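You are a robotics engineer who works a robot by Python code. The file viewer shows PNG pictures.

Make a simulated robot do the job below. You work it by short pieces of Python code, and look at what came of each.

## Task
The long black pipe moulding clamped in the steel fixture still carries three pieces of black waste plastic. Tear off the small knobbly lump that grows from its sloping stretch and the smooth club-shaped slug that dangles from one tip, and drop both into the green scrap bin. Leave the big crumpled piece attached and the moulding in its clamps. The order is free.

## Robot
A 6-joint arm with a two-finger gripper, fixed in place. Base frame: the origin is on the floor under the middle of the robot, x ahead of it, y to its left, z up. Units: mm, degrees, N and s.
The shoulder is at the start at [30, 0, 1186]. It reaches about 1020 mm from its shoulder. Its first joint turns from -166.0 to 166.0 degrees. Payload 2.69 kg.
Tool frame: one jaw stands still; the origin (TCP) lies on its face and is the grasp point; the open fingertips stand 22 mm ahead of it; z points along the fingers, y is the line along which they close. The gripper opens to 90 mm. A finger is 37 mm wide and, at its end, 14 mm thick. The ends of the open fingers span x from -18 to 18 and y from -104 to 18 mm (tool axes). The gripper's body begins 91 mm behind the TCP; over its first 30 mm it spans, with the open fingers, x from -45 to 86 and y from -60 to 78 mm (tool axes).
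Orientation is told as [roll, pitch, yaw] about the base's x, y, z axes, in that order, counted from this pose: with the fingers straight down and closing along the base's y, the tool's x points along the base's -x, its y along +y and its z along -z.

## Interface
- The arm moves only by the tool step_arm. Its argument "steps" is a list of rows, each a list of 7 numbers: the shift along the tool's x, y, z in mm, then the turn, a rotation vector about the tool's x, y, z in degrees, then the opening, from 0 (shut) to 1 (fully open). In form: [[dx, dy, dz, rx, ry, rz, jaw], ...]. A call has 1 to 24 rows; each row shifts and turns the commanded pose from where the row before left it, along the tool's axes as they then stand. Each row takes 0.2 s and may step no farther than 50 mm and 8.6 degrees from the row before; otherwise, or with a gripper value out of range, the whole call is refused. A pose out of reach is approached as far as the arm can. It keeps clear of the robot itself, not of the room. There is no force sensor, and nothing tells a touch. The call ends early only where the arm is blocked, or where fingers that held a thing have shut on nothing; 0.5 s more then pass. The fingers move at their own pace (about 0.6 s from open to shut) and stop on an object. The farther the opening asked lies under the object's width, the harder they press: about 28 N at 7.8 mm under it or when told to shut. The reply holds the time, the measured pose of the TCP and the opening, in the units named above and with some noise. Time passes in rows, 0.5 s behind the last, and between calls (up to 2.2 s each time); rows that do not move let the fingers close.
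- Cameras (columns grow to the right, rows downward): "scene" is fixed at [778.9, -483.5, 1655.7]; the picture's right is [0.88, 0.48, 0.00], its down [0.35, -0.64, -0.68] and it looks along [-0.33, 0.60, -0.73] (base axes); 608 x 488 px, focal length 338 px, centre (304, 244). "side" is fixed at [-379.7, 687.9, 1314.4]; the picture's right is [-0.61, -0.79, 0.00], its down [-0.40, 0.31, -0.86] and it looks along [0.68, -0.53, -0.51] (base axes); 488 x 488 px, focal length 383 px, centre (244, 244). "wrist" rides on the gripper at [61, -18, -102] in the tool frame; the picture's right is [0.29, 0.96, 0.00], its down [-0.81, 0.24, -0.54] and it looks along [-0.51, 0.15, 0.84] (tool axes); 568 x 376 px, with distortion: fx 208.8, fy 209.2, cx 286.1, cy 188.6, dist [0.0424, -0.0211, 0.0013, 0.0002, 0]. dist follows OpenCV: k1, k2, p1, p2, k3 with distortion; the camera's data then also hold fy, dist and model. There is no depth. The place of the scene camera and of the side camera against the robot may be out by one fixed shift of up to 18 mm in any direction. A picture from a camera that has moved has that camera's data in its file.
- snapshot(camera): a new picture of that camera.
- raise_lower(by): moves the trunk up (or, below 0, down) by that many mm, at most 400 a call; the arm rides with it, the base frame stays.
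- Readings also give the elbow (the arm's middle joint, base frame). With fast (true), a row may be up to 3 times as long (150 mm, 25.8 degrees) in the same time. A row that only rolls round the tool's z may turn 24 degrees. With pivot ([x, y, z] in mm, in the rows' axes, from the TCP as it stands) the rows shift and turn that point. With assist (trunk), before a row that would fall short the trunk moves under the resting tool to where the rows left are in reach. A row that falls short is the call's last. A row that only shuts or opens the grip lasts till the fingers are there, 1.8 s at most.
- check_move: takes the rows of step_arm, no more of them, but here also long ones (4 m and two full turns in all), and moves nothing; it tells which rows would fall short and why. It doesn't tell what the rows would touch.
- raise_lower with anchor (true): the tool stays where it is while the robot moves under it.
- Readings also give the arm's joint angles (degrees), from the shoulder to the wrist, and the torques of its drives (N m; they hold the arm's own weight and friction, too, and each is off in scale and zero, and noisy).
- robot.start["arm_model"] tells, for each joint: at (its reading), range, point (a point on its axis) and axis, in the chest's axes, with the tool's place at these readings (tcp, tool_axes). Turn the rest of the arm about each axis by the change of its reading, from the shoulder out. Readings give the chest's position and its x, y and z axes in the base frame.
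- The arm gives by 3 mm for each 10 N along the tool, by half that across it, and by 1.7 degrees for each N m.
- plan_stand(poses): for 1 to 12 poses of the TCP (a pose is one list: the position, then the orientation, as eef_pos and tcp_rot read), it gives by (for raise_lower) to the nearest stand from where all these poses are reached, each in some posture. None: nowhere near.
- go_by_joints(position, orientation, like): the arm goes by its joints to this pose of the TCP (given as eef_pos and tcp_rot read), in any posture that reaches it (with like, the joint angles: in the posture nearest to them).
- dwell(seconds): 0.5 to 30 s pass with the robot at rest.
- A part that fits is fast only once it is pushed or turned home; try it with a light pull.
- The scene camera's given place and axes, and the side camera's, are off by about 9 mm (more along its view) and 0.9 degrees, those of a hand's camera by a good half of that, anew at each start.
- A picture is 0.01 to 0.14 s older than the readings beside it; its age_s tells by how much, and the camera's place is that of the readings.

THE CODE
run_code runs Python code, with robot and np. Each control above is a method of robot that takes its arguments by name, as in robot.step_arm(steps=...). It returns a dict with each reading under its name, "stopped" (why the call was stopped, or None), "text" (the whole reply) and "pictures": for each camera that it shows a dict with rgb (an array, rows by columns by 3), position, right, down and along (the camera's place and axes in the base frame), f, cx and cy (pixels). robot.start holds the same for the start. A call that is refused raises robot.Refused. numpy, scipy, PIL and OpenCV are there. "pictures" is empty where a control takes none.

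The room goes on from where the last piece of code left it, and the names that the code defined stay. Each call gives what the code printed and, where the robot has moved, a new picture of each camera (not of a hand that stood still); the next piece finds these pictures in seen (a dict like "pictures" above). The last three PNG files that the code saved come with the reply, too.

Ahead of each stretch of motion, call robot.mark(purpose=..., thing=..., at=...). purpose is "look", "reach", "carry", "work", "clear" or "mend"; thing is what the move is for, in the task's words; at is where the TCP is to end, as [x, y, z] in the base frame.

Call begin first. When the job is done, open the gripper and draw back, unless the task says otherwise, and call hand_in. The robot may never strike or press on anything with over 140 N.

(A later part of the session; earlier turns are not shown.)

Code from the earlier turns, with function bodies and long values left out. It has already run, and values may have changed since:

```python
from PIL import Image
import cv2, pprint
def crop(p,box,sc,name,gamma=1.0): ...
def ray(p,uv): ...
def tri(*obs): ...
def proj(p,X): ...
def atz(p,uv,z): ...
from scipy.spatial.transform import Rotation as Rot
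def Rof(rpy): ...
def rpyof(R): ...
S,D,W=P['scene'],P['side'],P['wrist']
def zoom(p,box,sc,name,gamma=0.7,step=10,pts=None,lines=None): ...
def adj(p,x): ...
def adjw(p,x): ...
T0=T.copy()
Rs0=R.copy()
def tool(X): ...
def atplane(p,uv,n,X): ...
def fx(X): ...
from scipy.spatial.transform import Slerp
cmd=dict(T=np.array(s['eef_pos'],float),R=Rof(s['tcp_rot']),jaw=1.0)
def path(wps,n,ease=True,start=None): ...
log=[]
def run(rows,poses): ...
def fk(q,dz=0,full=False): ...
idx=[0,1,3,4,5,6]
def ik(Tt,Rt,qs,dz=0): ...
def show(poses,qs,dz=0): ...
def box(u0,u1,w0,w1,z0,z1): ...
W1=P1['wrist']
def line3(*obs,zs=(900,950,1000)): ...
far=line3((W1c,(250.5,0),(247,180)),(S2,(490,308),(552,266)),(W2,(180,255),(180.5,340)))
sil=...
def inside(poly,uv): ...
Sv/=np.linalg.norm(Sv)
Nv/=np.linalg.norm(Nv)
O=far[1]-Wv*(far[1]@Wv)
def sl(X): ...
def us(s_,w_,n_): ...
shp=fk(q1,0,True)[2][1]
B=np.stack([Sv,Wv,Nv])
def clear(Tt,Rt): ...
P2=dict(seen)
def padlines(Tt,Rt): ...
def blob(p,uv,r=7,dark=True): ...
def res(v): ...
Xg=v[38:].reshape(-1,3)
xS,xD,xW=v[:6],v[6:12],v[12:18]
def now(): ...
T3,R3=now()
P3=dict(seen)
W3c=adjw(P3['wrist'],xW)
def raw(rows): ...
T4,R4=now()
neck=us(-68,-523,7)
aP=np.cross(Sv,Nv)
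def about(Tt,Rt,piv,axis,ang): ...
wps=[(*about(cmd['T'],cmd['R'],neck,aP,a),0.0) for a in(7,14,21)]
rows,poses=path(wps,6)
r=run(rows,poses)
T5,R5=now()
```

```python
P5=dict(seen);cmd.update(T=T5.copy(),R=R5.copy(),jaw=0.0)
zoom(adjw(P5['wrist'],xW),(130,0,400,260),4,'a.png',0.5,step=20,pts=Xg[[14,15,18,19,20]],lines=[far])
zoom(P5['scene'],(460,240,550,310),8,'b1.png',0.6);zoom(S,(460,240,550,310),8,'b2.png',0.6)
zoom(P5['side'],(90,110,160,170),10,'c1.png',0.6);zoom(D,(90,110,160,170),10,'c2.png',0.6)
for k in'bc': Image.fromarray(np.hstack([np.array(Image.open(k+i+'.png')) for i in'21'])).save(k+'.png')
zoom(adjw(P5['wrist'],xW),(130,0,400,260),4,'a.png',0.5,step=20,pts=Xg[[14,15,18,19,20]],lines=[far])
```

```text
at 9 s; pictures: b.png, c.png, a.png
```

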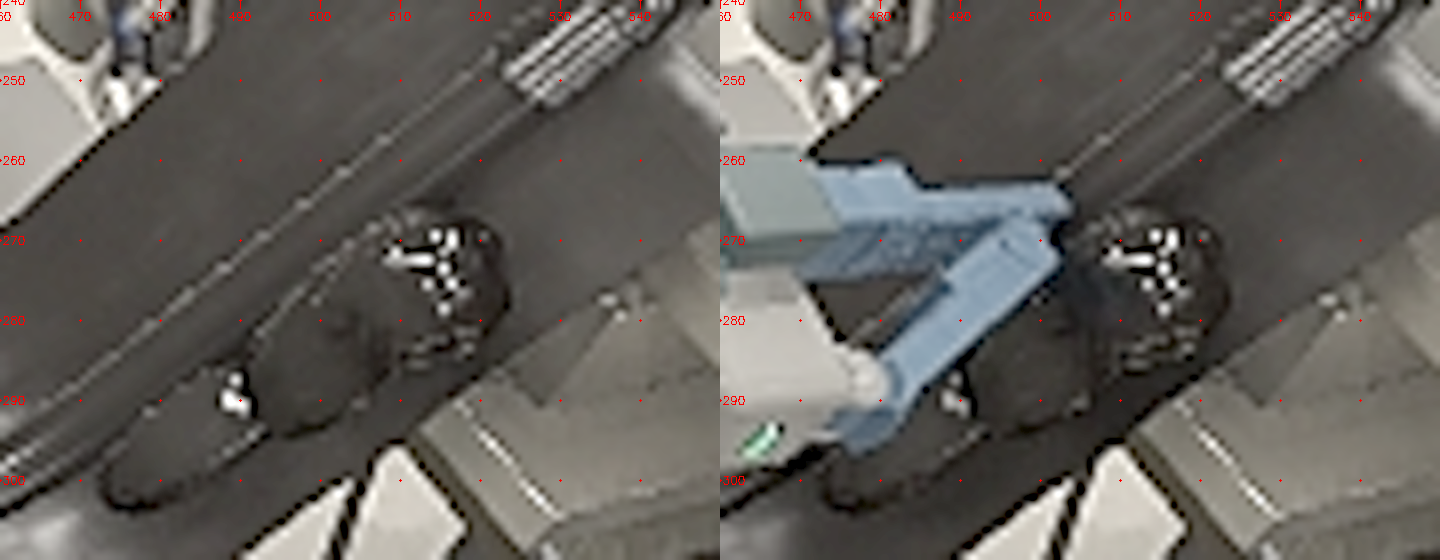

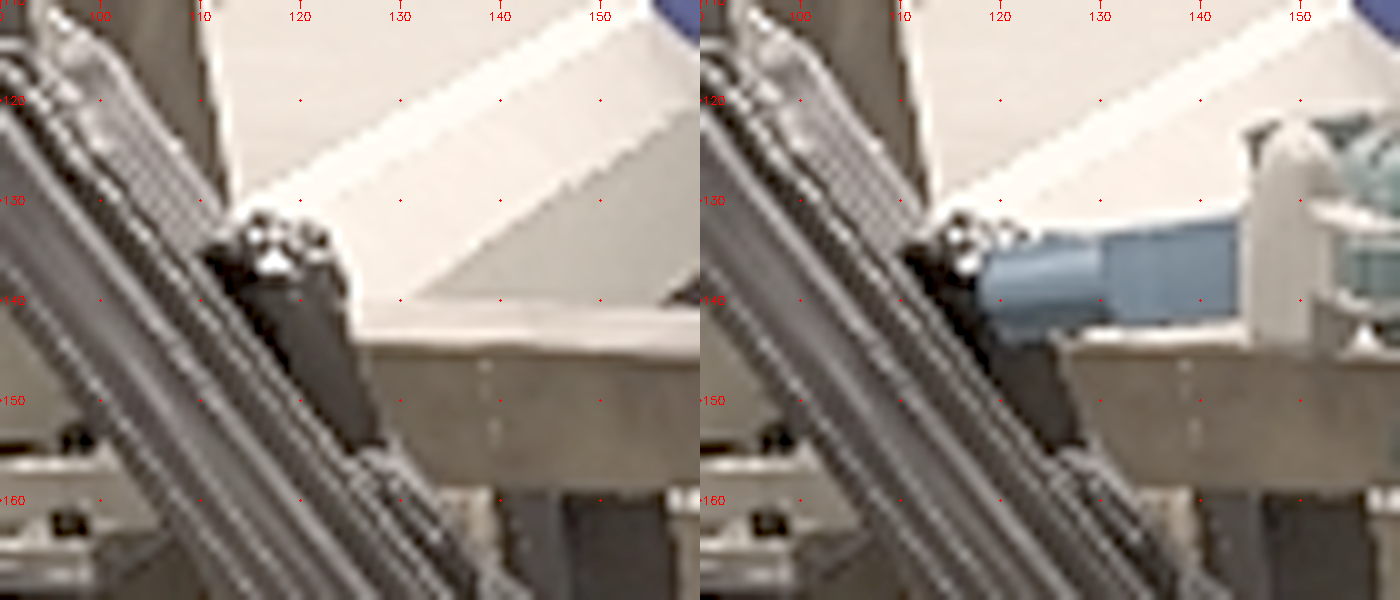

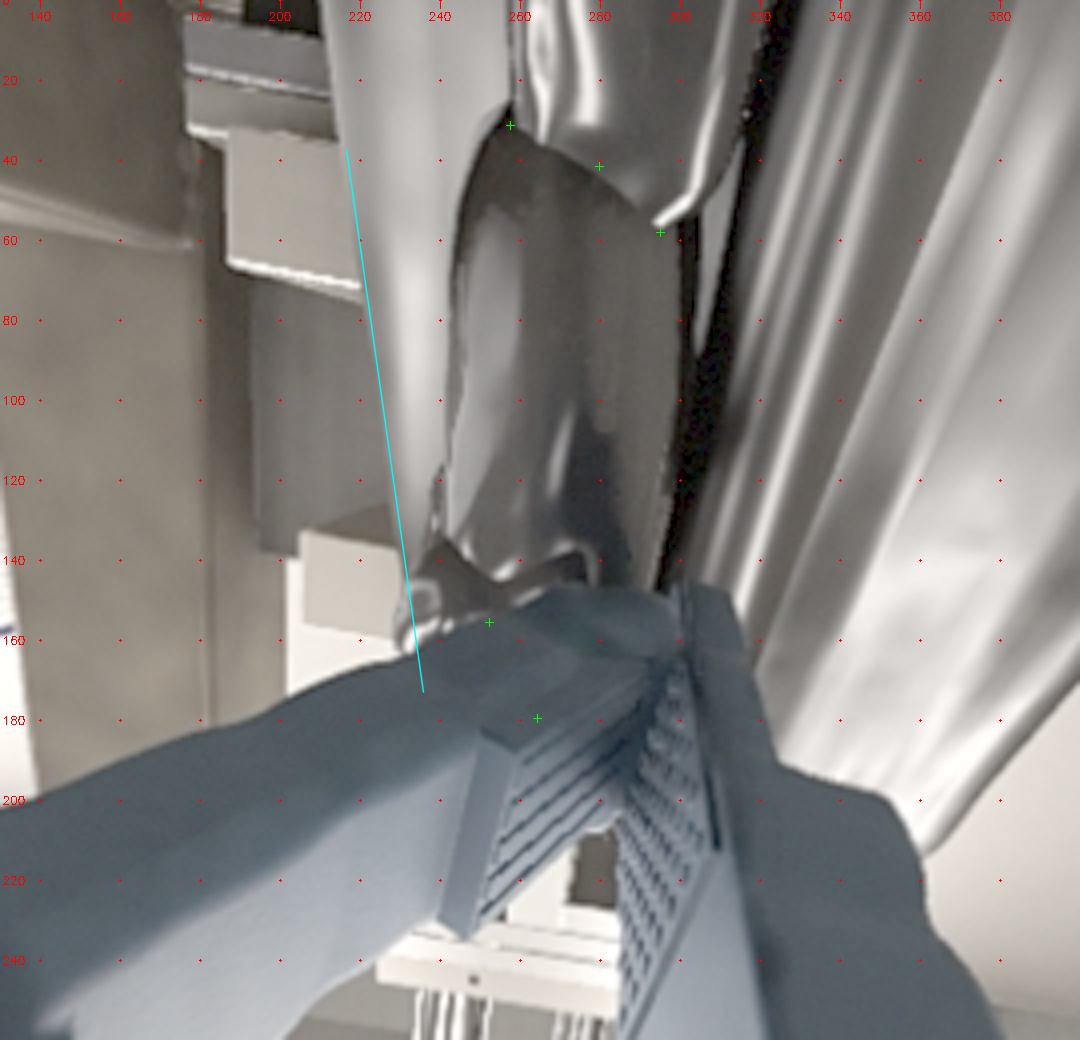

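```python
def toolcam(p,Tt,Rt):
    q=dict(p);q['position']=Rt.T@(p['position']-Tt)
    for k in('right','down','along'):q[k]=Rt.T@p[k]
    return q
def rect(p,x):
    zz,yy=np.mgrid[50:-110:-0.25,-115:45:0.25]
    X=np.stack([np.full(zz.size,x),yy.ravel(),zz.ravel()],1)
    uv=(proj(p,X)-0.5).astype(np.float32).reshape(zz.shape+(2,))
    a=cv2.remap(p['rgb'],uv[...,0],uv[...,1],cv2.INTER_CUBIC);a=np.ascontiguousarray((255*(a/255.)**0.6).astype(np.uint8))
    for y in range(-110,45,10):
        if y%20==0:cv2.putText(a,str(y),((y+115)*4-12,12),0,0.35,(255,0,0),1)
        for z in range(40,-110,-10):cv2.circle(a,((y+115)*4,(50-z)*4),1,(255,0,0),-1)
    for z in range(40,-110,-10):cv2.putText(a,str(z),(0,(50-z)*4),0,0.35,(255,0,0),1)
    return a
Wt=toolcam(adjw(P3['wrist'],xW),T3,R3);print(Wt['position'])
Image.fromarray(np.hstack([rect(Wt,18),rect(dict(Wt,rgb=P5['wrist']['rgb']),18)])).save('a.png')
Image.fromarray(np.hstack([rect(toolcam(adj(P5['scene'],xS),T5,R5),-15),rect(toolcam(adj(D,xD),T0,Rs0),18)])).save('b.png')
zoom(W,(20,80,140,220),7,'c.png',0.55)
```

```text
[ 60.58217326 -23.00261018 -99.98398384]
at 9 s; pictures: a.png, b.png, c.png
```

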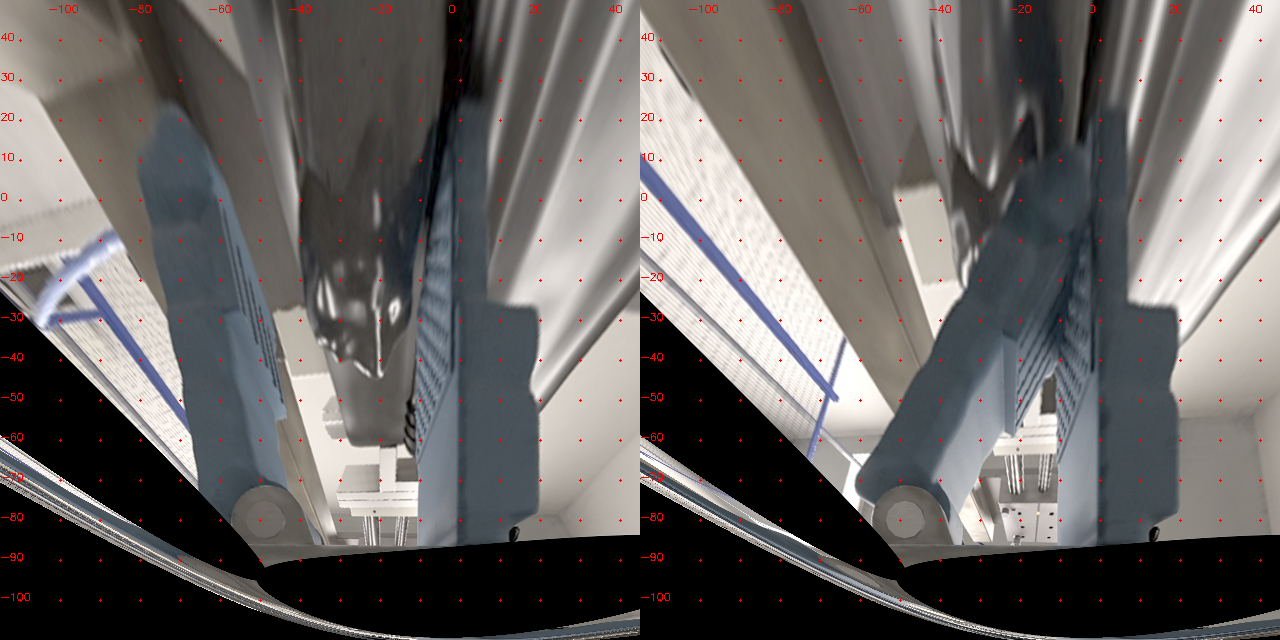

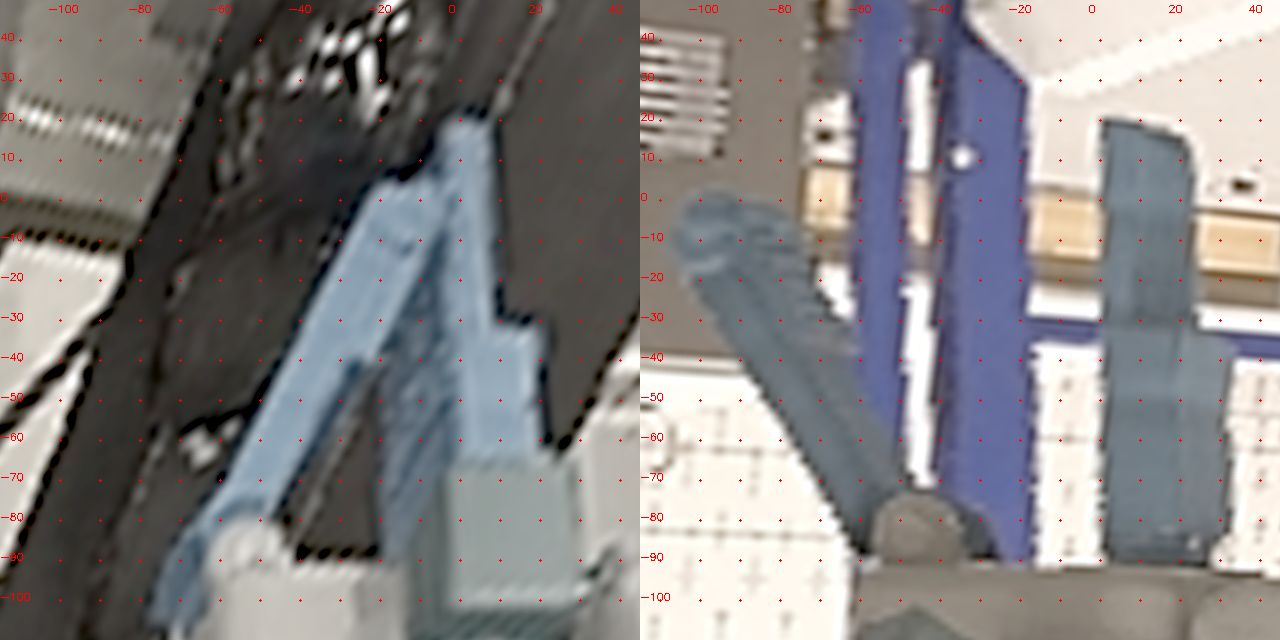

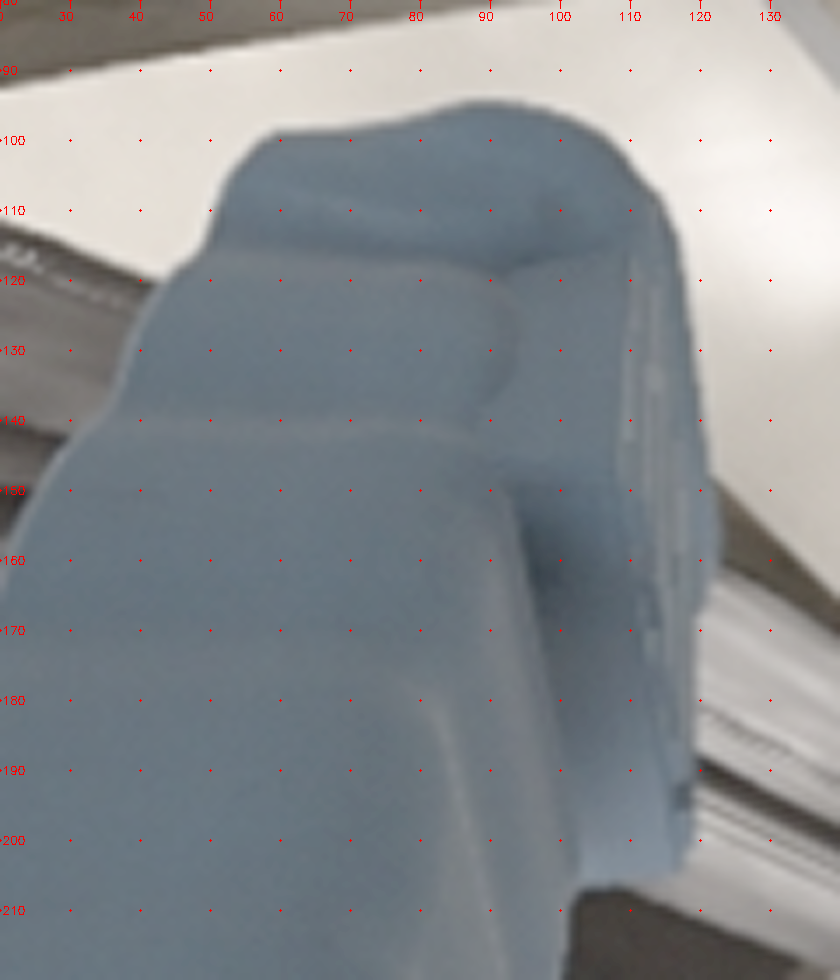

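```python
V={'S':adj(S,xS),'D':adj(D,xD),'W0':adjw(W,xW),'W1':adjw(W1,xW),'W2':adjw(P2['wrist'],xW),'W3':adjw(P3['wrist'],xW),'W5':adjw(P5['wrist'],xW)}
for n,o in {'farknob':dict(W1=(244,136),W2=(225.5,147),W3=(216,169),W5=(228.5,156)),
 'toothL':dict(W1=(256,116),W2=(241,119.5),W3=(235.5,135.5),W5=(240,135)),
 'toothR':dict(W1=(274,115),W2=(270,119),W3=(268,136),W5=(275,138.5)),
 'spike':dict(W1=(266.3,156),W2=(260.5,179.5),W3=(259.5,204)),
 'knobR':dict(W1=(281,146),W2=(280,165),W3=(281,186)),
 'run':dict(W1=(289,71.5),W2=(291,45),W3=(294.5,48),W5=(294,57)),
 'cor':dict(W1=(230.5,86.5),W2=(193.5,78.5),W3=(181,85.5),W5=(187,64.5))}.items():
    X,e=tri(*[(V[k],uv) for k,uv in o.items()]);print(n,sl(X),e)
sil={'S':sil['S'][1],'W0':sil['W0'][1],'W1':sil['W1'][1],'D':sil['D'][1]} if isinstance(sil['S'],tuple) else sil
sil['W2']=[(261,23),(252,35),(247,52),(245,85),(241,103),(237,113),(237,121),(230,130),(225,146),(228,160),(236,167),(258,180),(262,179),(269,170),(280,165),(282,152),(291,130),(295,80),(294,45)]
sil['W3']=[(258,22),(246,40),(241,60),(239,95),(234,112),(230,140),(221,152),(216,170),(219,184),(230,190),(240,191),(252,202),(261,204),(270,192),(281,186),(284,172),(295,142),(300,90),(299,48)]
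sil['W5']=[(258,25),(248,37),(243,60),(241,110),(237,133),(230,145),(228,160),(235,200),(290,200),(294,147),(300,100),(300,58)]
g=np.mgrid[-75:35:1.5,-565:-495:1.5,0:55:1.5].reshape(3,-1).T;G=O+g@B
ok=np.ones(len(G),bool)
for k,poly in sil.items():
    ok&=inside(poly,proj(V[k],G))
Hs=g[ok]
im=np.full((560,1500,3),255,np.uint8)
for i,s_ in enumerate((-45,-36,-27,-18,-12,-6,0,6,12,18)):
    h=Hs[np.abs(Hs[:,0]-s_)<0.8];ox=(i%5)*300;oy=240+(i//5)*280
    for x in h: cv2.circle(im,(int(ox+(-490-x[1])*4),int(oy-x[2]*4)),4,(0,0,0),-1)
    for n_ in range(0,60,10): cv2.line(im,(ox,oy-n_*4),(ox+290,oy-n_*4),(255,0,0),1);cv2.putText(im,str(n_),(ox,oy-2-n_*4),0,0.4,(255,0,0),1)
    for w_ in range(-500,-570,-10): cv2.putText(im,str(-w_),(int(ox+(-490-w_)*4)-12,oy+18),0,0.35,(0,0,255),1)
    cv2.putText(im,'s=%d'%s_,(ox+100,oy-215),0,0.5,(0,0,255),1)
Image.fromarray(im).save('b.png')
far2=line3((V['W1'],(250.5,0),(247,180)),(V['S'],(490,308),(552,266)),(V['W0'],(180,255),(180.5,340)),(V['W2'],(224,0),(227.5,208)),(V['W3'],(212,0),(222,230)));print(sl(far2))
```

```text
farknob [   7.  -554.7   23. ] [2.6, 2.2, 0.5, 1.1]
toothL [ -18.9 -542.4   24.8] [0.4, 0.8, 0.1, 0.6]
toothR [ -24.9 -522.1   29.1] [1.0, 0.4, 2.0, 1.7]
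spike [  19.2 -524.    36.6] [0.2, 0.4, 0.2]
knobR [   9.3 -511.4   26.7] [1.3, 1.0, 1.1]
run [ -63.  -516.4   10. ] [0.2, 1.2, 1.2, 0.0]
cor [ -23.8 -595.5  -30.8] [1.6, 0.8, 1.0, 1.4]
[array([ 835., -558.,  900.]), array([ 869., -559.,  950.]), array([ 902., -560., 1000.])] [-0.7 -1.2 -1.   1.6 -0.6]
[[ -62.4 -558.4    3. ]
 [  -2.1 -559.1    3. ]
 [  58.1 -559.8    3.1]]
at 9 s; pictures: b.png
```

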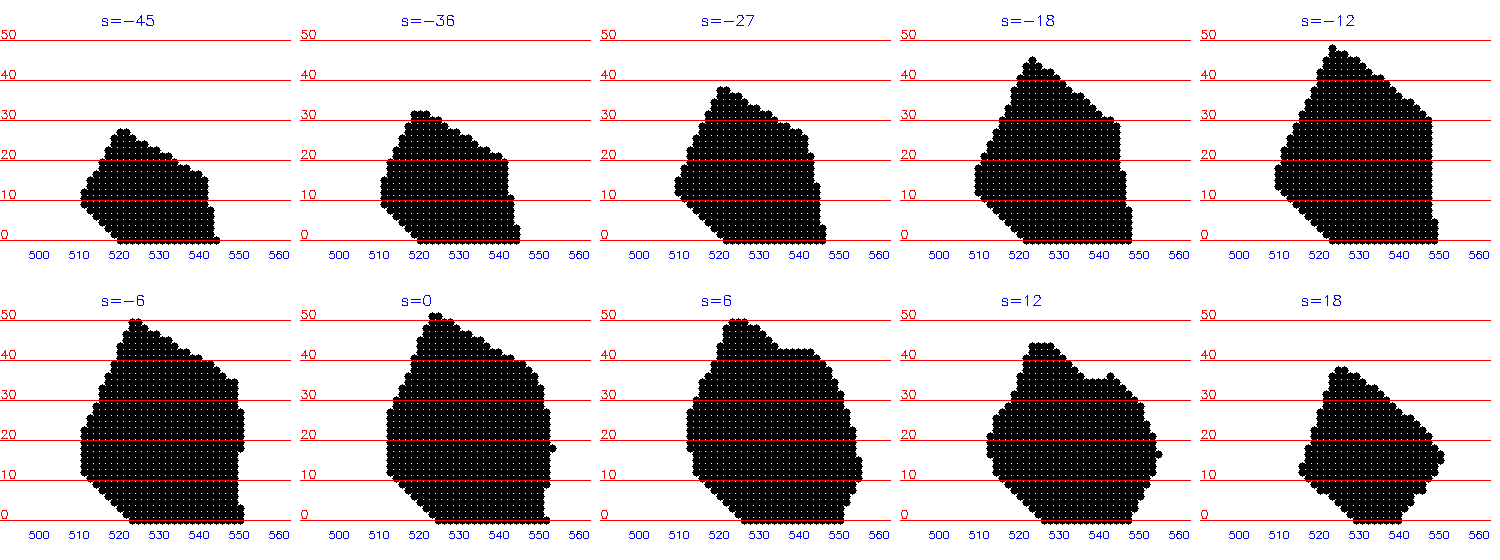

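```python
C=us(3,-532.5,23);rad=21.5
fpts=np.mgrid[-16:16.1:2,0:8.1:1,-20:22.1:2].reshape(3,-1).T
fpts=fpts[(np.abs(fpts[:,0])>15)|(fpts[:,2]>21)]
an=np.radians(np.arange(0,181,15))
mpts=np.array([[x,-43-8+8*np.cos(a),12+8*np.sin(a)] for x in(-16,0,16) for a in an])
def clear(Tt,Rt):
    X=(np.r_[fpts,mpts]@Rt.T+Tt-O)@B.T
    dt=np.hypot(X[:,1]+495,X[:,2]-9)-10.5
    df=np.where(X[:,1]>-560,X[:,2]-5,np.hypot(X[:,1]+560,np.maximum(X[:,2]-5,0)))
    return dt.min(),df.min()
print('first grip',clear(T3,R3),clear(T4,R4),R4.T@(C-T4))
out=[]
for yaw in range(26,58,2):
  for pit in range(-95,-54,5):
    for roll in range(0,51,5):
        Rt=Rof((0,pit,yaw))@Rot.from_euler('z',roll,degrees=True).as_matrix()
        for cx in(4,8,11):
            best=None
            for cz in np.arange(0,20,0.5):
                Tt=C-Rt@np.array([cx,-rad,cz])
                if min(clear(Tt,Rt))>0: best=Tt;break
            if best is not None:
                wr=best-238*Rt[:,2]
                out.append((cz,cx,yaw,pit,roll,np.linalg.norm(wr-shp),np.linalg.norm(wr-shp+[0,0,100]),wr[2],*(B@Rt[:,1]),*clear(best,Rt)))
out=np.array(out)
for lim in(15,25,35):
  for cx in(8,):
    o=out[(out[:,5]<778)&(out[:,4]<=lim)&(out[:,1]==cx)];print('no trunk',lim);print(o[np.argsort(o[:,0]+o[:,5]*.01)[:4]].round(2))
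    o=out[(out[:,6]<778)&(out[:,4]<=lim)&(out[:,1]==cx)];print('trunk',lim);print(o[np.argsort(o[:,0]+o[:,6]*.01)[:4]].round(2))
```

```text
first grip (np.float64(-3.846357297050373), np.float64(10.599016919291042)) (np.float64(-1.9546043829828221), np.float64(10.638583380522094)) [ -3.95059674 -22.00273612  17.8357563 ]
no trunk 15
[[  16.      8.     42.    -85.     15.    777.59  759.88 1000.73    0.25    0.96    0.1     0.11    7.82]
 [  16.5     8.     42.    -80.     15.    775.39  760.51 1022.63    0.26    0.96    0.08    0.27    9.32]
 [  16.5     8.     42.    -75.     15.    775.78  763.72 1044.06    0.26    0.96    0.06    0.14   10.45]
 [  16.5     8.     40.    -90.     15.    776.59  755.94  978.64    0.25    0.96    0.09    0.13    8.04]]
trunk 15
[[  13.5     8.     46.    -95.     15.    799.31  776.43  956.67    0.18    0.96    0.19    0.08    2.42]
 [  14.      8.     46.    -90.     15.    793.04  772.83  978.64    0.2     0.97    0.17    0.08    3.61]
 [  14.      8.     48.    -85.     15.    794.5   777.15 1000.55    0.19    0.97    0.18    0.37    3.69]
 [  14.      8.     48.    -80.     15.    792.49  777.88 1022.2     0.2     0.97    0.16    0.13    4.71]]
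no trunk 25
[[   4.      8.     26.    -95.     25.    771.35  748.14  960.53    0.49    0.87    0.03    1.24    0.03]
 [   5.      8.     28.    -90.     25.    766.95  746.44  981.68    0.49    0.87    0.03    0.89    0.25]
 [   5.5     8.     26.    -90.     25.    764.49  743.91  981.68    0.51    0.86    0.      1.1     0.16]
 [   5.5     8.     30.    -85.     25.    765.6   747.89 1002.84    0.49    0.87    0.02    0.44    0.28]]
trunk 25
[[   4.      8.     26.    -95.     25.    771.35  748.14  960.53    0.49    0.87    0.03    1.24    0.03]
 [   5.      8.     28.    -90.     25.    766.95  746.44  981.68    0.49    0.87    0.03    0.89    0.25]
 [   5.5     8.     26.    -90.     25.    764.49  743.91  981.68    0.51    0.86    0.      1.1     0.16]
 [   5.5     8.     30.    -85.     25.    765.6   747.89 1002.84    0.49    0.87    0.02    0.44    0.28]]
no trunk 35
[[   4.      8.     26.    -95.     25.    771.35  748.14  960.53    0.49    0.87    0.03    1.24    0.03]
 [   5.      8.     28.    -90.     25.    766.95  746.44  981.68    0.49    0.87    0.03    0.89    0.25]
 [   5.5     8.     26.    -80.     35.    761.15  746.47 1026.23    0.66    0.75    0.03    3.23    0.29]
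 [   5.5     8.     26.    -85.     30.    761.47  743.84 1004.18    0.59    0.81    0.02    2.07    0.31]]
trunk 35
[[   4.      8.     26.    -95.     25.    771.35  748.14  960.53    0.49    0.87    0.03    1.24    0.03]
 [   5.      8.     28.    -90.     25.    766.95  746.44  981.68    0.49    0.87    0.03    0.89    0.25]
 [   5.      8.     36.    -70.     35.    780.27  771.16 1066.2     0.62    0.78    0.05    0.74    0.08]
 [   5.5     8.     26.    -85.     30.    761.47  743.84 1004.18    0.59    0.81    0.02    2.07    0.31]]
at 9 s; pictures: none, as the robot has not moved
```

```python
K={'farknob':(5,-554,23),'farmid':(-10,-549,22),'toothL':(-19,-542.4,25),'body':(-25,-544,15),'nearknob':(9,-511.4,27),'spike':(23,-525,30)}
def Rc(yaw,pit,roll): return Rof((0,pit,yaw))@Rot.from_euler('z',roll,degrees=True).as_matrix()
for yaw,pit,roll,cx,cz in[(30,-85,25,8,7),(30,-85,25,6,7),(32,-85,28,6,8),(32,-80,30,6,8),(34,-85,32,6,9)]:
    Rt=Rc(yaw,pit,roll);Tt=C-Rt@np.array([cx,-rad,cz])
    Ht=(O+Hs@B-Tt)@Rt;m=(np.abs(Ht[:,0])<17)&(Ht[:,2]<22);m2=(np.abs(Ht[:,0])<17)&(Ht[:,2]<14)
    print((yaw,pit,roll,cx,cz),(B@Rt).T.round(2).tolist(),'clear',np.round(clear(Tt,Rt),1),np.round(clear(Tt+3*Rt[:,1],Rt),1),'reach',np.linalg.norm(Tt-238*Rt[:,2]-shp).round())
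    print('   ext',Ht[m][Ht[m][:,1].argmax()].round(1),Ht[m2][Ht[m2][:,1].argmin()].round(1),{k:(Rt.T@(us(*x)-Tt)).round(0).tolist() for k,x in K.items()})
print('now',{k:(R5.T@(us(*x)-T5)).round(0).tolist() for k,x in {**K,'front':(0,-528,42),'toothR':(-25,-522,29)}.items()})
```

```text
(30, -85, 25, 8, 7) [[-0.73, 0.43, -0.53], [0.49, 0.87, 0.02], [0.47, -0.24, -0.85]] clear [0.4 1.6] [-2.   1.6] reach 764.0
   ext [11.   1.  16.9] [  8.9 -42.    1.1] {'farknob': [-3.0, -39.0, 13.0], 'farmid': [11.0, -42.0, 6.0], 'toothL': [19.0, -41.0, -3.0], 'body': [28.0, -45.0, 3.0], 'nearknob': [11.0, -0.0, 1.0], 'spike': [-7.0, -5.0, 9.0]}
(30, -85, 25, 6, 7) [[-0.73, 0.43, -0.53], [0.49, 0.87, 0.02], [0.47, -0.24, -0.85]] clear [-0.6  0.5] [-3.2  0.6] reach 764.0
   ext [ 9.   1.  16.9] [ 16.3 -42.5  -2.9] {'farknob': [-5.0, -39.0, 13.0], 'farmid': [9.0, -42.0, 6.0], 'toothL': [17.0, -41.0, -3.0], 'body': [26.0, -45.0, 3.0], 'nearknob': [9.0, -0.0, 1.0], 'spike': [-9.0, -5.0, 9.0]}
(32, -85, 28, 6, 8) [[-0.72, 0.48, -0.51], [0.51, 0.86, 0.08], [0.47, -0.21, -0.86]] clear [-0.6  0.4] [-3.   0.6] reach 766.0
   ext [10.   0.5 18.7] [ 16.5 -43.2  12.6] {'farknob': [-6.0, -39.0, 13.0], 'farmid': [8.0, -42.0, 6.0], 'toothL': [16.0, -41.0, -2.0], 'body': [25.0, -46.0, 4.0], 'nearknob': [10.0, -0.0, 3.0], 'spike': [-8.0, -4.0, 10.0]}
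(32, -80, 30, 6, 8) [[-0.73, 0.52, -0.44], [0.56, 0.83, 0.06], [0.39, -0.2, -0.9]] clear [-0.4  1.2] [-2.7  1.4] reach 765.0
   ext [ 9.9  0.8 18. ] [ 16.5 -44.2  13.7] {'farknob': [-7.0, -38.0, 13.0], 'farmid': [7.0, -42.0, 7.0], 'toothL': [16.0, -42.0, -0.0], 'body': [24.0, -47.0, 6.0], 'nearknob': [11.0, -0.0, 2.0], 'spike': [-8.0, -4.0, 8.0]}
(34, -85, 32, 6, 9) [[-0.69, 0.53, -0.49], [0.55, 0.83, 0.14], [0.48, -0.17, -0.86]] clear [-0.3 -0.4] [-2.6  0. ] reach 769.0
   ext [11.2 -0.1 20.4] [ 16.8 -45.   13.7] {'farknob': [-7.0, -38.0, 14.0], 'farmid': [7.0, -42.0, 7.0], 'toothL': [15.0, -41.0, -1.0], 'body': [23.0, -47.0, 5.0], 'nearknob': [11.0, -0.0, 5.0], 'spike': [-7.0, -3.0, 11.0]}
now {'farknob': [-10.0, -46.0, 42.0], 'farmid': [5.0, -43.0, 36.0], 'toothL': [12.0, -37.0, 29.0], 'body': [22.0, -40.0, 36.0], 'nearknob': [-10.0, -3.0, 38.0], 'spike': [-25.0, -15.0, 42.0], 'front': [-10.0, -20.0, 21.0], 'toothR': [18.0, -18.0, 22.0]}
at 9 s; pictures: none, as the robot has not moved
```

```python
Rg=Rc(30,-85,25);Tg=C-Rg@np.array([8,-rad-0.5,8])
Rm=Slerp([0,1],Rot.from_matrix([R5,Rg]))(0.6).as_matrix()
pre=Tg+Rg@np.array([0,3,-27])
print(R5.T@(pre-T5))
rowsA,posesA=path([((T5+pre)/2-5*Rm[:,2],Rm,0.66),(pre,Rg,0.66)],6)
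for q in rowsA[1:]: q[6]=0.66
rowsB,posesB=path([(Tg+Rg@np.array([0,2,-7]),Rg,0.66),(Tg,Rg,0.66)],4,ease=False,start=dict(T=pre,R=Rg,jaw=0.66))
rows,poses=rowsA+rowsB,posesA+posesB
HW=O+Hs[Hs[:,2]<42]@B
for Tn,Rn in poses:
    Ht=(HW-Tn)@Rn;d=np.linalg.norm(np.maximum(np.abs(Ht-[0,4,-10])-[17,4,32],0),axis=1).min()
    print(sl(Tn+22*Rn[:,2]),np.round(clear(Tn,Rn),1),round(d,1),'cam',fx(Tn+Rn@[86,-20,-110]),'body',fx(Tn+Rn@[25,-64,-91]),fx(Tn+Rn@[25,80,-130]))
show(poses,log[-1]['joint angles']);
```

```text
[-18.63384685   2.46084746   8.26184526]
max step 6.4 4.6
max step 6.9 0.0
[  -5.3 -506.7   38.7] [12.2 26.6] 10.0 cam [ 694. -504.  899.] body [ 717. -558.  949.] [ 691. -414.  976.]
[  -2.9 -507.2   41. ] [14.3 28.6] 10.3 cam [ 695. -493.  899.] body [ 714. -552.  947.] [ 695. -408.  982.]
[   0.3 -507.9   42.4] [15.3 29.7] 10.1 cam [ 699. -483.  901.] body [ 714. -545.  945.] [ 700. -403.  989.]
[   5.1 -509.    42. ] [14.7 29. ] 9.2 cam [ 705. -474.  904.] body [ 716. -539.  944.] [ 707. -399.  996.]
[  11.3 -510.3   40.2] [12.7 26.9] 8.0 cam [ 713. -465.  907.] body [ 720. -532.  944.] [ 717. -396. 1004.]
[  15.  -511.    38.9] [11.2 25.4] 7.9 cam [ 718. -460.  910.] body [ 724. -529.  945.] [ 723. -394. 1009.]
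[  18.3 -512.6   33. ] [ 5.7 19.6] 4.8 cam [ 725. -461.  909.] body [ 730. -530.  944.] [ 729. -396. 1008.]
[  21.4 -514.4   27.2] [ 0.9 13.8] 3.2 cam [ 731. -463.  908.] body [ 737. -532.  943.] [ 736. -397. 1007.]
[  24.  -516.9   21.5] [-1.4  8. ] 2.0 cam [ 737. -466.  907.] body [ 743. -535.  942.] [ 742. -400. 1006.]
[  26.2 -520.2   15.8] [0.1 2.4] 0.0 cam [ 743. -469.  906.] body [ 749. -538.  941.] [ 748. -403. 1005.]
[938. 203. 970.] [ 47. -78.  -8.] [ -4.  82.  46. -57. -44.  50.] 0.0 tcp [ 816. -505.  970.] wr [ 580. -489. 1004.] el [ 335. -285. 1203.]
[937. 203. 973.] [ 60. -76. -23.] [ -5.  81.  49. -51. -44.  50.] 0.0 tcp [ 815. -505.  973.] wr [ 580. -480. 1003.] el [ 337. -281. 1211.]
[937. 204. 976.] [ 68. -73. -33.] [ -5.  80.  51. -46. -44.  49.] 0.0 tcp [ 816. -505.  976.] wr [ 582. -470. 1003.] el [ 340. -278. 1217.]
[940. 206. 980.] [ 73. -70. -41.] [ -6.  80.  52. -42. -43.  50.] 0.0 tcp [ 819. -505.  980.] wr [ 586. -461. 1004.] el [ 343. -273. 1221.]
[944. 209. 984.] [ 77. -66. -47.] [ -7.  79.  52. -38. -42.  50.] 0.0 tcp [ 824. -505.  984.] wr [ 593. -453. 1006.] el [ 346. -268. 1222.]
[946. 211. 986.] [ 78. -65. -49.] [ -8.  79.  51. -35. -41.  51.] 0.0 tcp [ 827. -506.  986.] wr [ 597. -448. 1007.] el [ 349. -265. 1222.]
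[952. 214. 986.] [ 78. -65. -49.] [ -8.  81.  49. -36. -40.  52.] 0.0 tcp [ 834. -507.  986.] wr [ 604. -450. 1006.] el [ 350. -264. 1213.]
[958. 218. 985.] [ 78. -65. -49.] [ -8.  82.  46. -37. -38.  53.] 0.0 tcp [ 840. -509.  985.] wr [ 610. -452. 1006.] el [ 351. -264. 1204.]
[964. 220. 984.] [ 78. -65. -49.] [ -8.  84.  42. -38. -37.  55.] 0.0 tcp [ 847. -512.  984.] wr [ 617. -454. 1005.] el [ 352. -263. 1192.]
[971. 222. 983.] [ 78. -65. -49.] [ -8.  85.  38. -40. -35.  57.] 0.0 tcp [ 853. -515.  983.] wr [ 623. -457. 1003.] el [ 352. -263. 1179.]
at 9 s; pictures: none, as the robot has not moved
```

```python
pre=Tg+Rg@np.array([-1,1.5,-26])
rowsA,posesA=path([((T5+pre)/2-4*Rm[:,2],Rm,0.66),(pre,Rg,0.66)],6)
for q in rowsA[1:]: q[6]=0.66
rowsB,posesB=path([(Tg+Rg@np.array([-1,0.7,-7]),Rg,0.66),(Tg,Rg,0.66)],4,ease=False,start=dict(T=pre,R=Rg,jaw=0.66))
robot.mark(purpose="mend",thing="small knobbly lump",at=Tg.round(0).tolist())
r=run(rowsA+rowsB,posesA+posesB)
T6,R6=now();print(Rg.T@(T6-Tg),np.degrees(Rot.from_matrix(Rg.T@R6).as_rotvec()))
```

```text
max step 6.3 4.6
max step 6.6 0.0
time_s: 11.7
eef_pos: [969.5, 222.3, 985.5]
tcp_rot: [77.8, -64.5, -48.8]
opening: 59.3
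joint angles: [-7.9, 83.9, 0.0, 40.6, -40.0, -35.9, 57.2]
joint torques: [1.48, -28.09, -0.94, -13.15, 1.17, -0.15, 0.15]
elbow: [435.2, 55.7, 1194.3]
joints allow a turn about the tool's z of: [110.0, -230.0]
trunk travel left (down, up): [-255.0, 285.0]
chest position: [4.5, 0.9, 1185.5]
chest axes: [[1.0, 0.0002, -0.0036], [-0.0002, 1.0, -0.0008], [0.0036, 0.0008, 1.0]]
stopped None cmd [970.9 221.9 982.5] [ 78.3 -64.5 -49.4]
[-2.14591416  2.18628254 -1.28743898] [-0.0494908   0.26565265 -0.01895318]
at 12 s; pictures: scene, wrist, side
```

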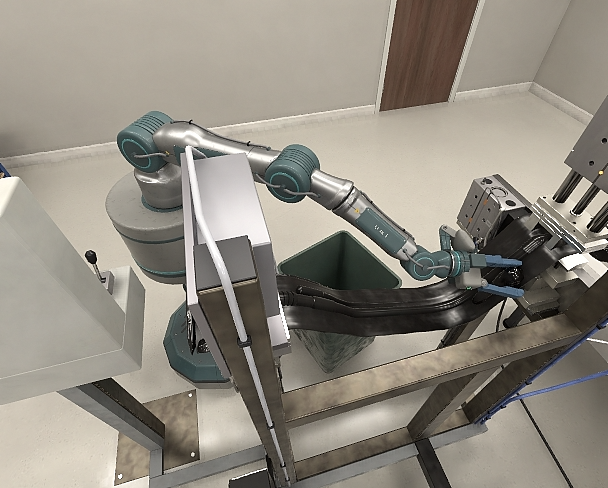

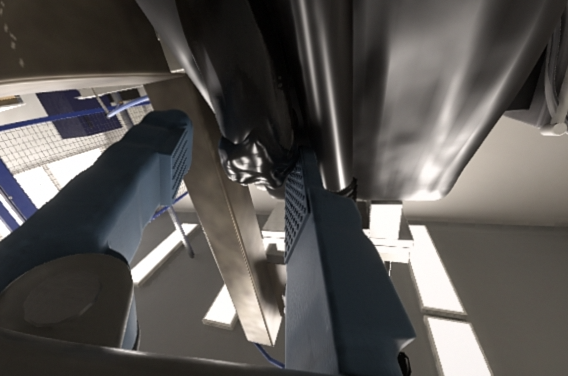

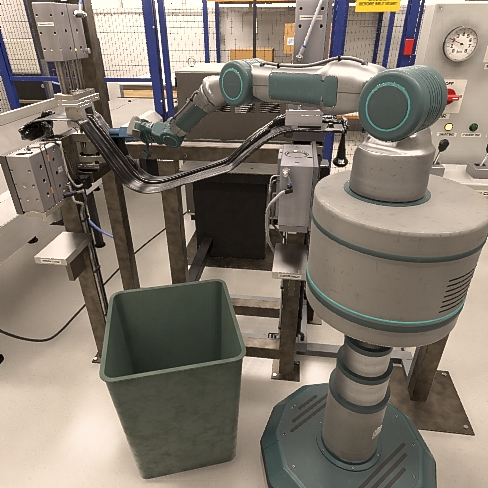

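```python
P6=dict(seen)
KP=np.array([us(*x) for x in K.values()])
zoom(adjw(P6['wrist'],xW),(130,20,400,280),4,'a.png',0.5,step=20,pts=KP,lines=padlines(T6,R6))
zoom(adj(P6['scene'],xS),(460,240,550,310),11,'b.png',0.6,lines=padlines(T6,R6))
```

```text
at 12 s; pictures: a.png, b.png
```

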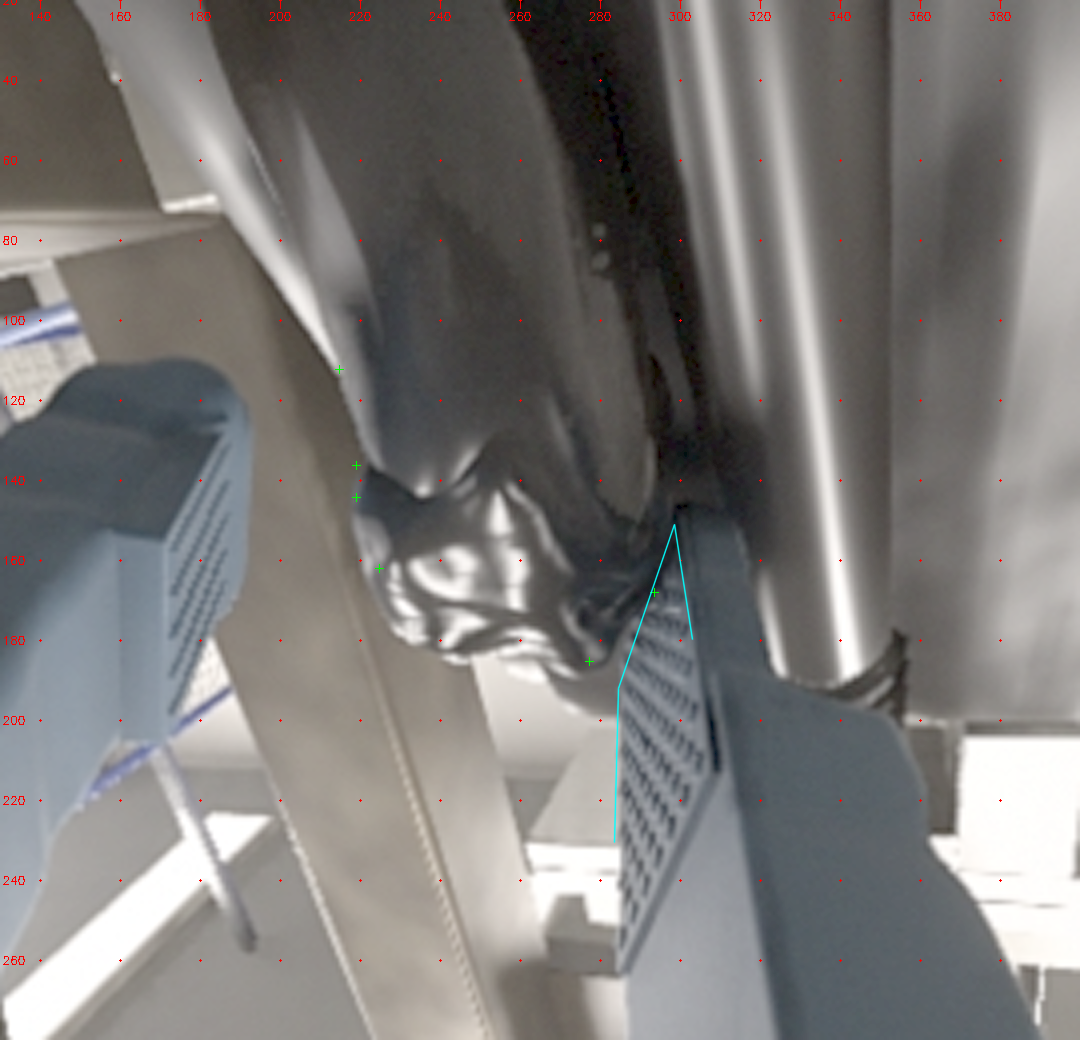

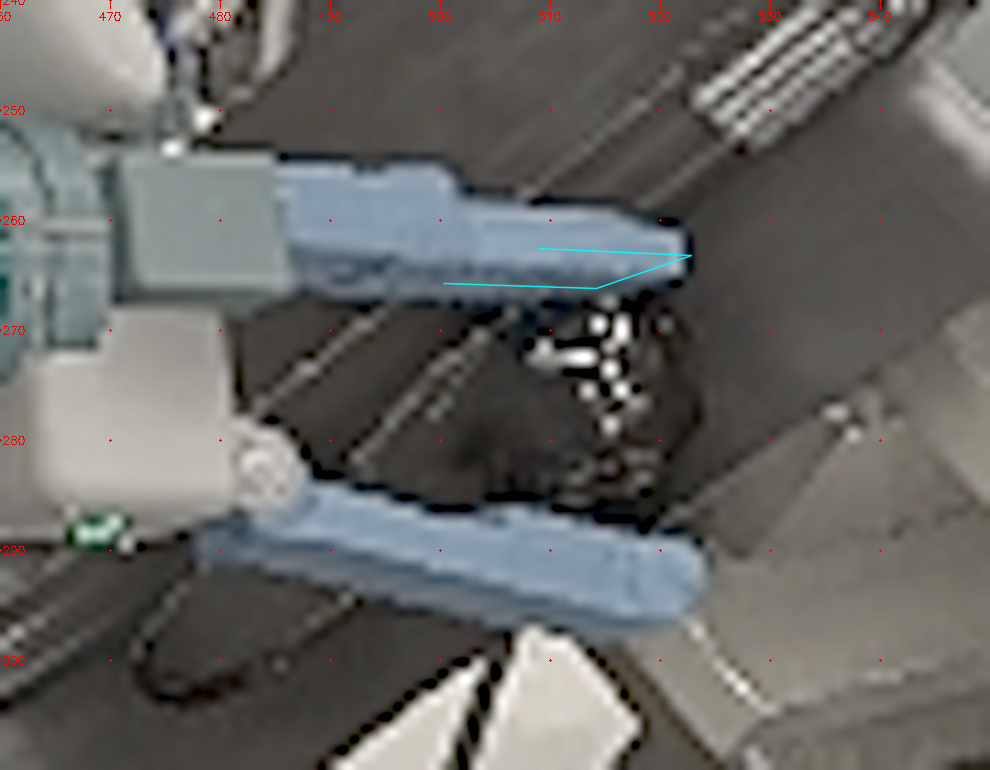

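```python
r=run(*raw([[0,0,0,0,0,0,0.0]]))
Tc,Rcl=now();tq0=np.array(r['joint torques'])
dirv=B.T@np.array([-0.22,-0.85,0.48]);dirv/=np.linalg.norm(dirv)
if 33<r['opening']<48:
    rows,poses=path([(cmd['T']+14*dirv,cmd['R'],0.0)],4,ease=False)
    robot.mark(purpose="work",thing="small knobbly lump",at=poses[-1][0].round(0).tolist())
    r=run(rows,poses)
    T7,R7=now();print(B@(T7-Tc),np.degrees(Rot.from_matrix(Rcl.T@R7).as_rotvec()))
def force(r,tq0):
    q=np.array(r['joint angles']);a=fk(q)[0];J=[]
    for i in idx:
        d=q.copy();d[i]+=0.01;J.append((fk(d)[0]-a)/np.radians(0.01)/1000)
    return np.linalg.lstsq(np.array(J),(np.array(r['joint torques'])-tq0)[idx],rcond=None)[0]
free=np.array([0.4,-30,0,-13.6,1.0,-0.8,0.1]);print('F (s,w,n)',(B@force(r,free)).round(1))
```

```text
time_s: 12.8
eef_pos: [970.4, 221.5, 984.4]
tcp_rot: [78.4, -64.4, -49.3]
opening: 39.7
joint angles: [-8.0, 84.1, 0.0, 40.4, -39.7, -36.1, 56.9]
joint torques: [0.98, -28.49, -0.65, -12.64, 0.65, -0.59, 0.17]
elbow: [431.9, 54.9, 1187.4]
joints allow a turn about the tool's z of: [110.0, -230.0]
trunk travel left (down, up): [-255.0, 285.0]
chest position: [5.0, 0.7, 1185.5]
chest axes: [[1.0, -0.0001, -0.0039], [0.0001, 1.0, -0.0006], [0.0039, 0.0006, 1.0]]
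stopped None cmd [970.9 221.9 982.5] [ 78.3 -64.5 -49.4]
max step 3.5 0.0
time_s: 13.9
eef_pos: [970.6, 221.1, 984.4]
tcp_rot: [78.1, -64.8, -48.2]
opening: 39.3
joint angles: [-7.3, 84.8, 0.0, 38.9, -42.6, -36.3, 59.3]
joint torques: [18.04, -30.31, -0.76, -15.33, 5.26, 2.32, 0.3]
elbow: [434.4, 55.8, 1184.8]
joints allow a turn about the tool's z of: [110.0, -230.0]
trunk travel left (down, up): [-255.0, 285.0]
chest position: [4.0, 5.4, 1185.9]
chest axes: [[1.0, 0.0017, -0.003], [-0.0017, 1.0, -0.0035], [0.003, 0.0035, 1.0]]
stopped None cmd [973.9 208.3 983.7] [ 78.3 -64.5 -49.4]
[-0.07498749 -0.42666759  0.11109153] [-0.69367375  0.380486   -0.48768723]
F (s,w,n) [  0.3 -25.1  -7. ]
at 14 s; pictures: scene, wrist, side
```

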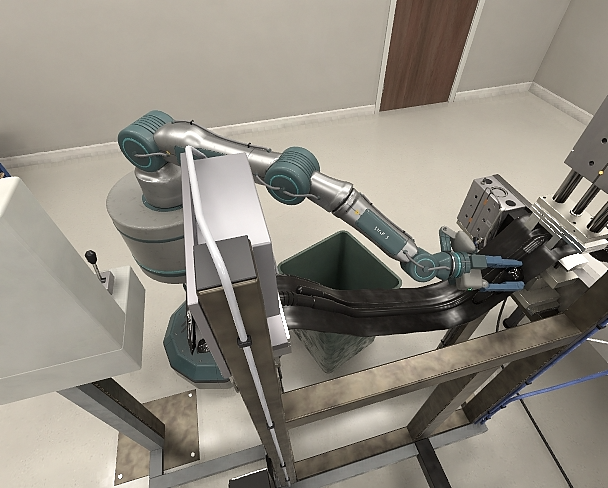

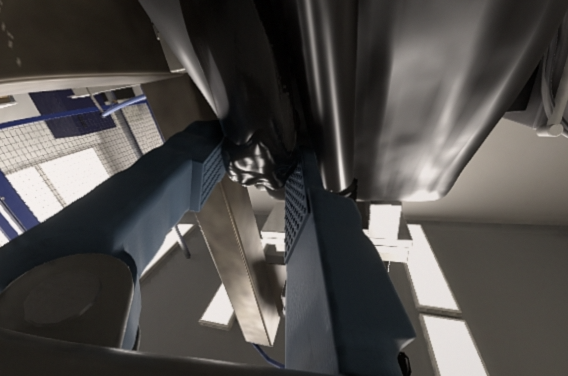

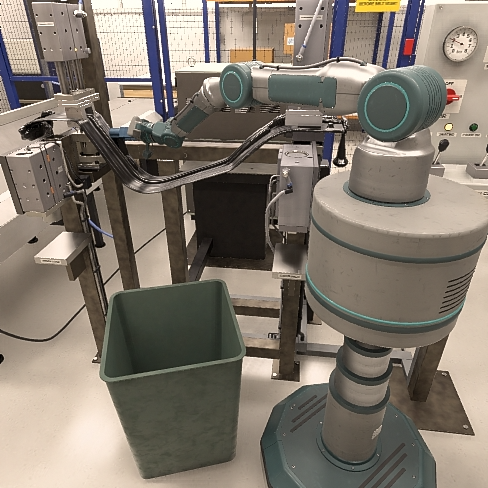

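```python
rows,poses=path([(cmd['T']+[-6,-14,5],cmd['R'],0.0)],4,ease=False)
robot.mark(purpose="work",thing="small knobbly lump",at=poses[-1][0].round(0).tolist())
r=run(rows,poses)
T7,R7=now();print(B@(T7-Tc),np.degrees(Rot.from_matrix(Rcl.T@R7).as_rotvec()))
print('F (s,w,n)',(B@force(r,free)).round(1))
```

```text
max step 4.0 0.0
time_s: 15.7
eef_pos: [968.6, 196.3, 989.9]
tcp_rot: [77.7, -64.4, -49.2]
opening: 39.3
joint angles: [-6.1, 81.7, 0.0, 44.6, -40.4, -38.1, 56.7]
joint torques: [0.23, -29.65, -0.41, -14.48, 0.75, -1.28, 0.28]
elbow: [432.2, 41.2, 1207.3]
joints allow a turn about the tool's z of: [110.0, -230.0]
trunk travel left (down, up): [-255.0, 285.0]
chest position: [5.0, 1.0, 1184.8]
chest axes: [[1.0, -0.0004, -0.0046], [0.0004, 1.0, -0.0006], [0.0046, 0.0006, 1.0]]
stopped None cmd [967.9 194.3 988.7] [ 78.3 -64.5 -49.4]
[ -5.95471413 -16.8769779   18.66197815] [ 0.60981671  0.04227238 -0.00894672]
F (s,w,n) [ 1.2 -1.6 -3. ]
at 16 s; pictures: scene, wrist, side
```

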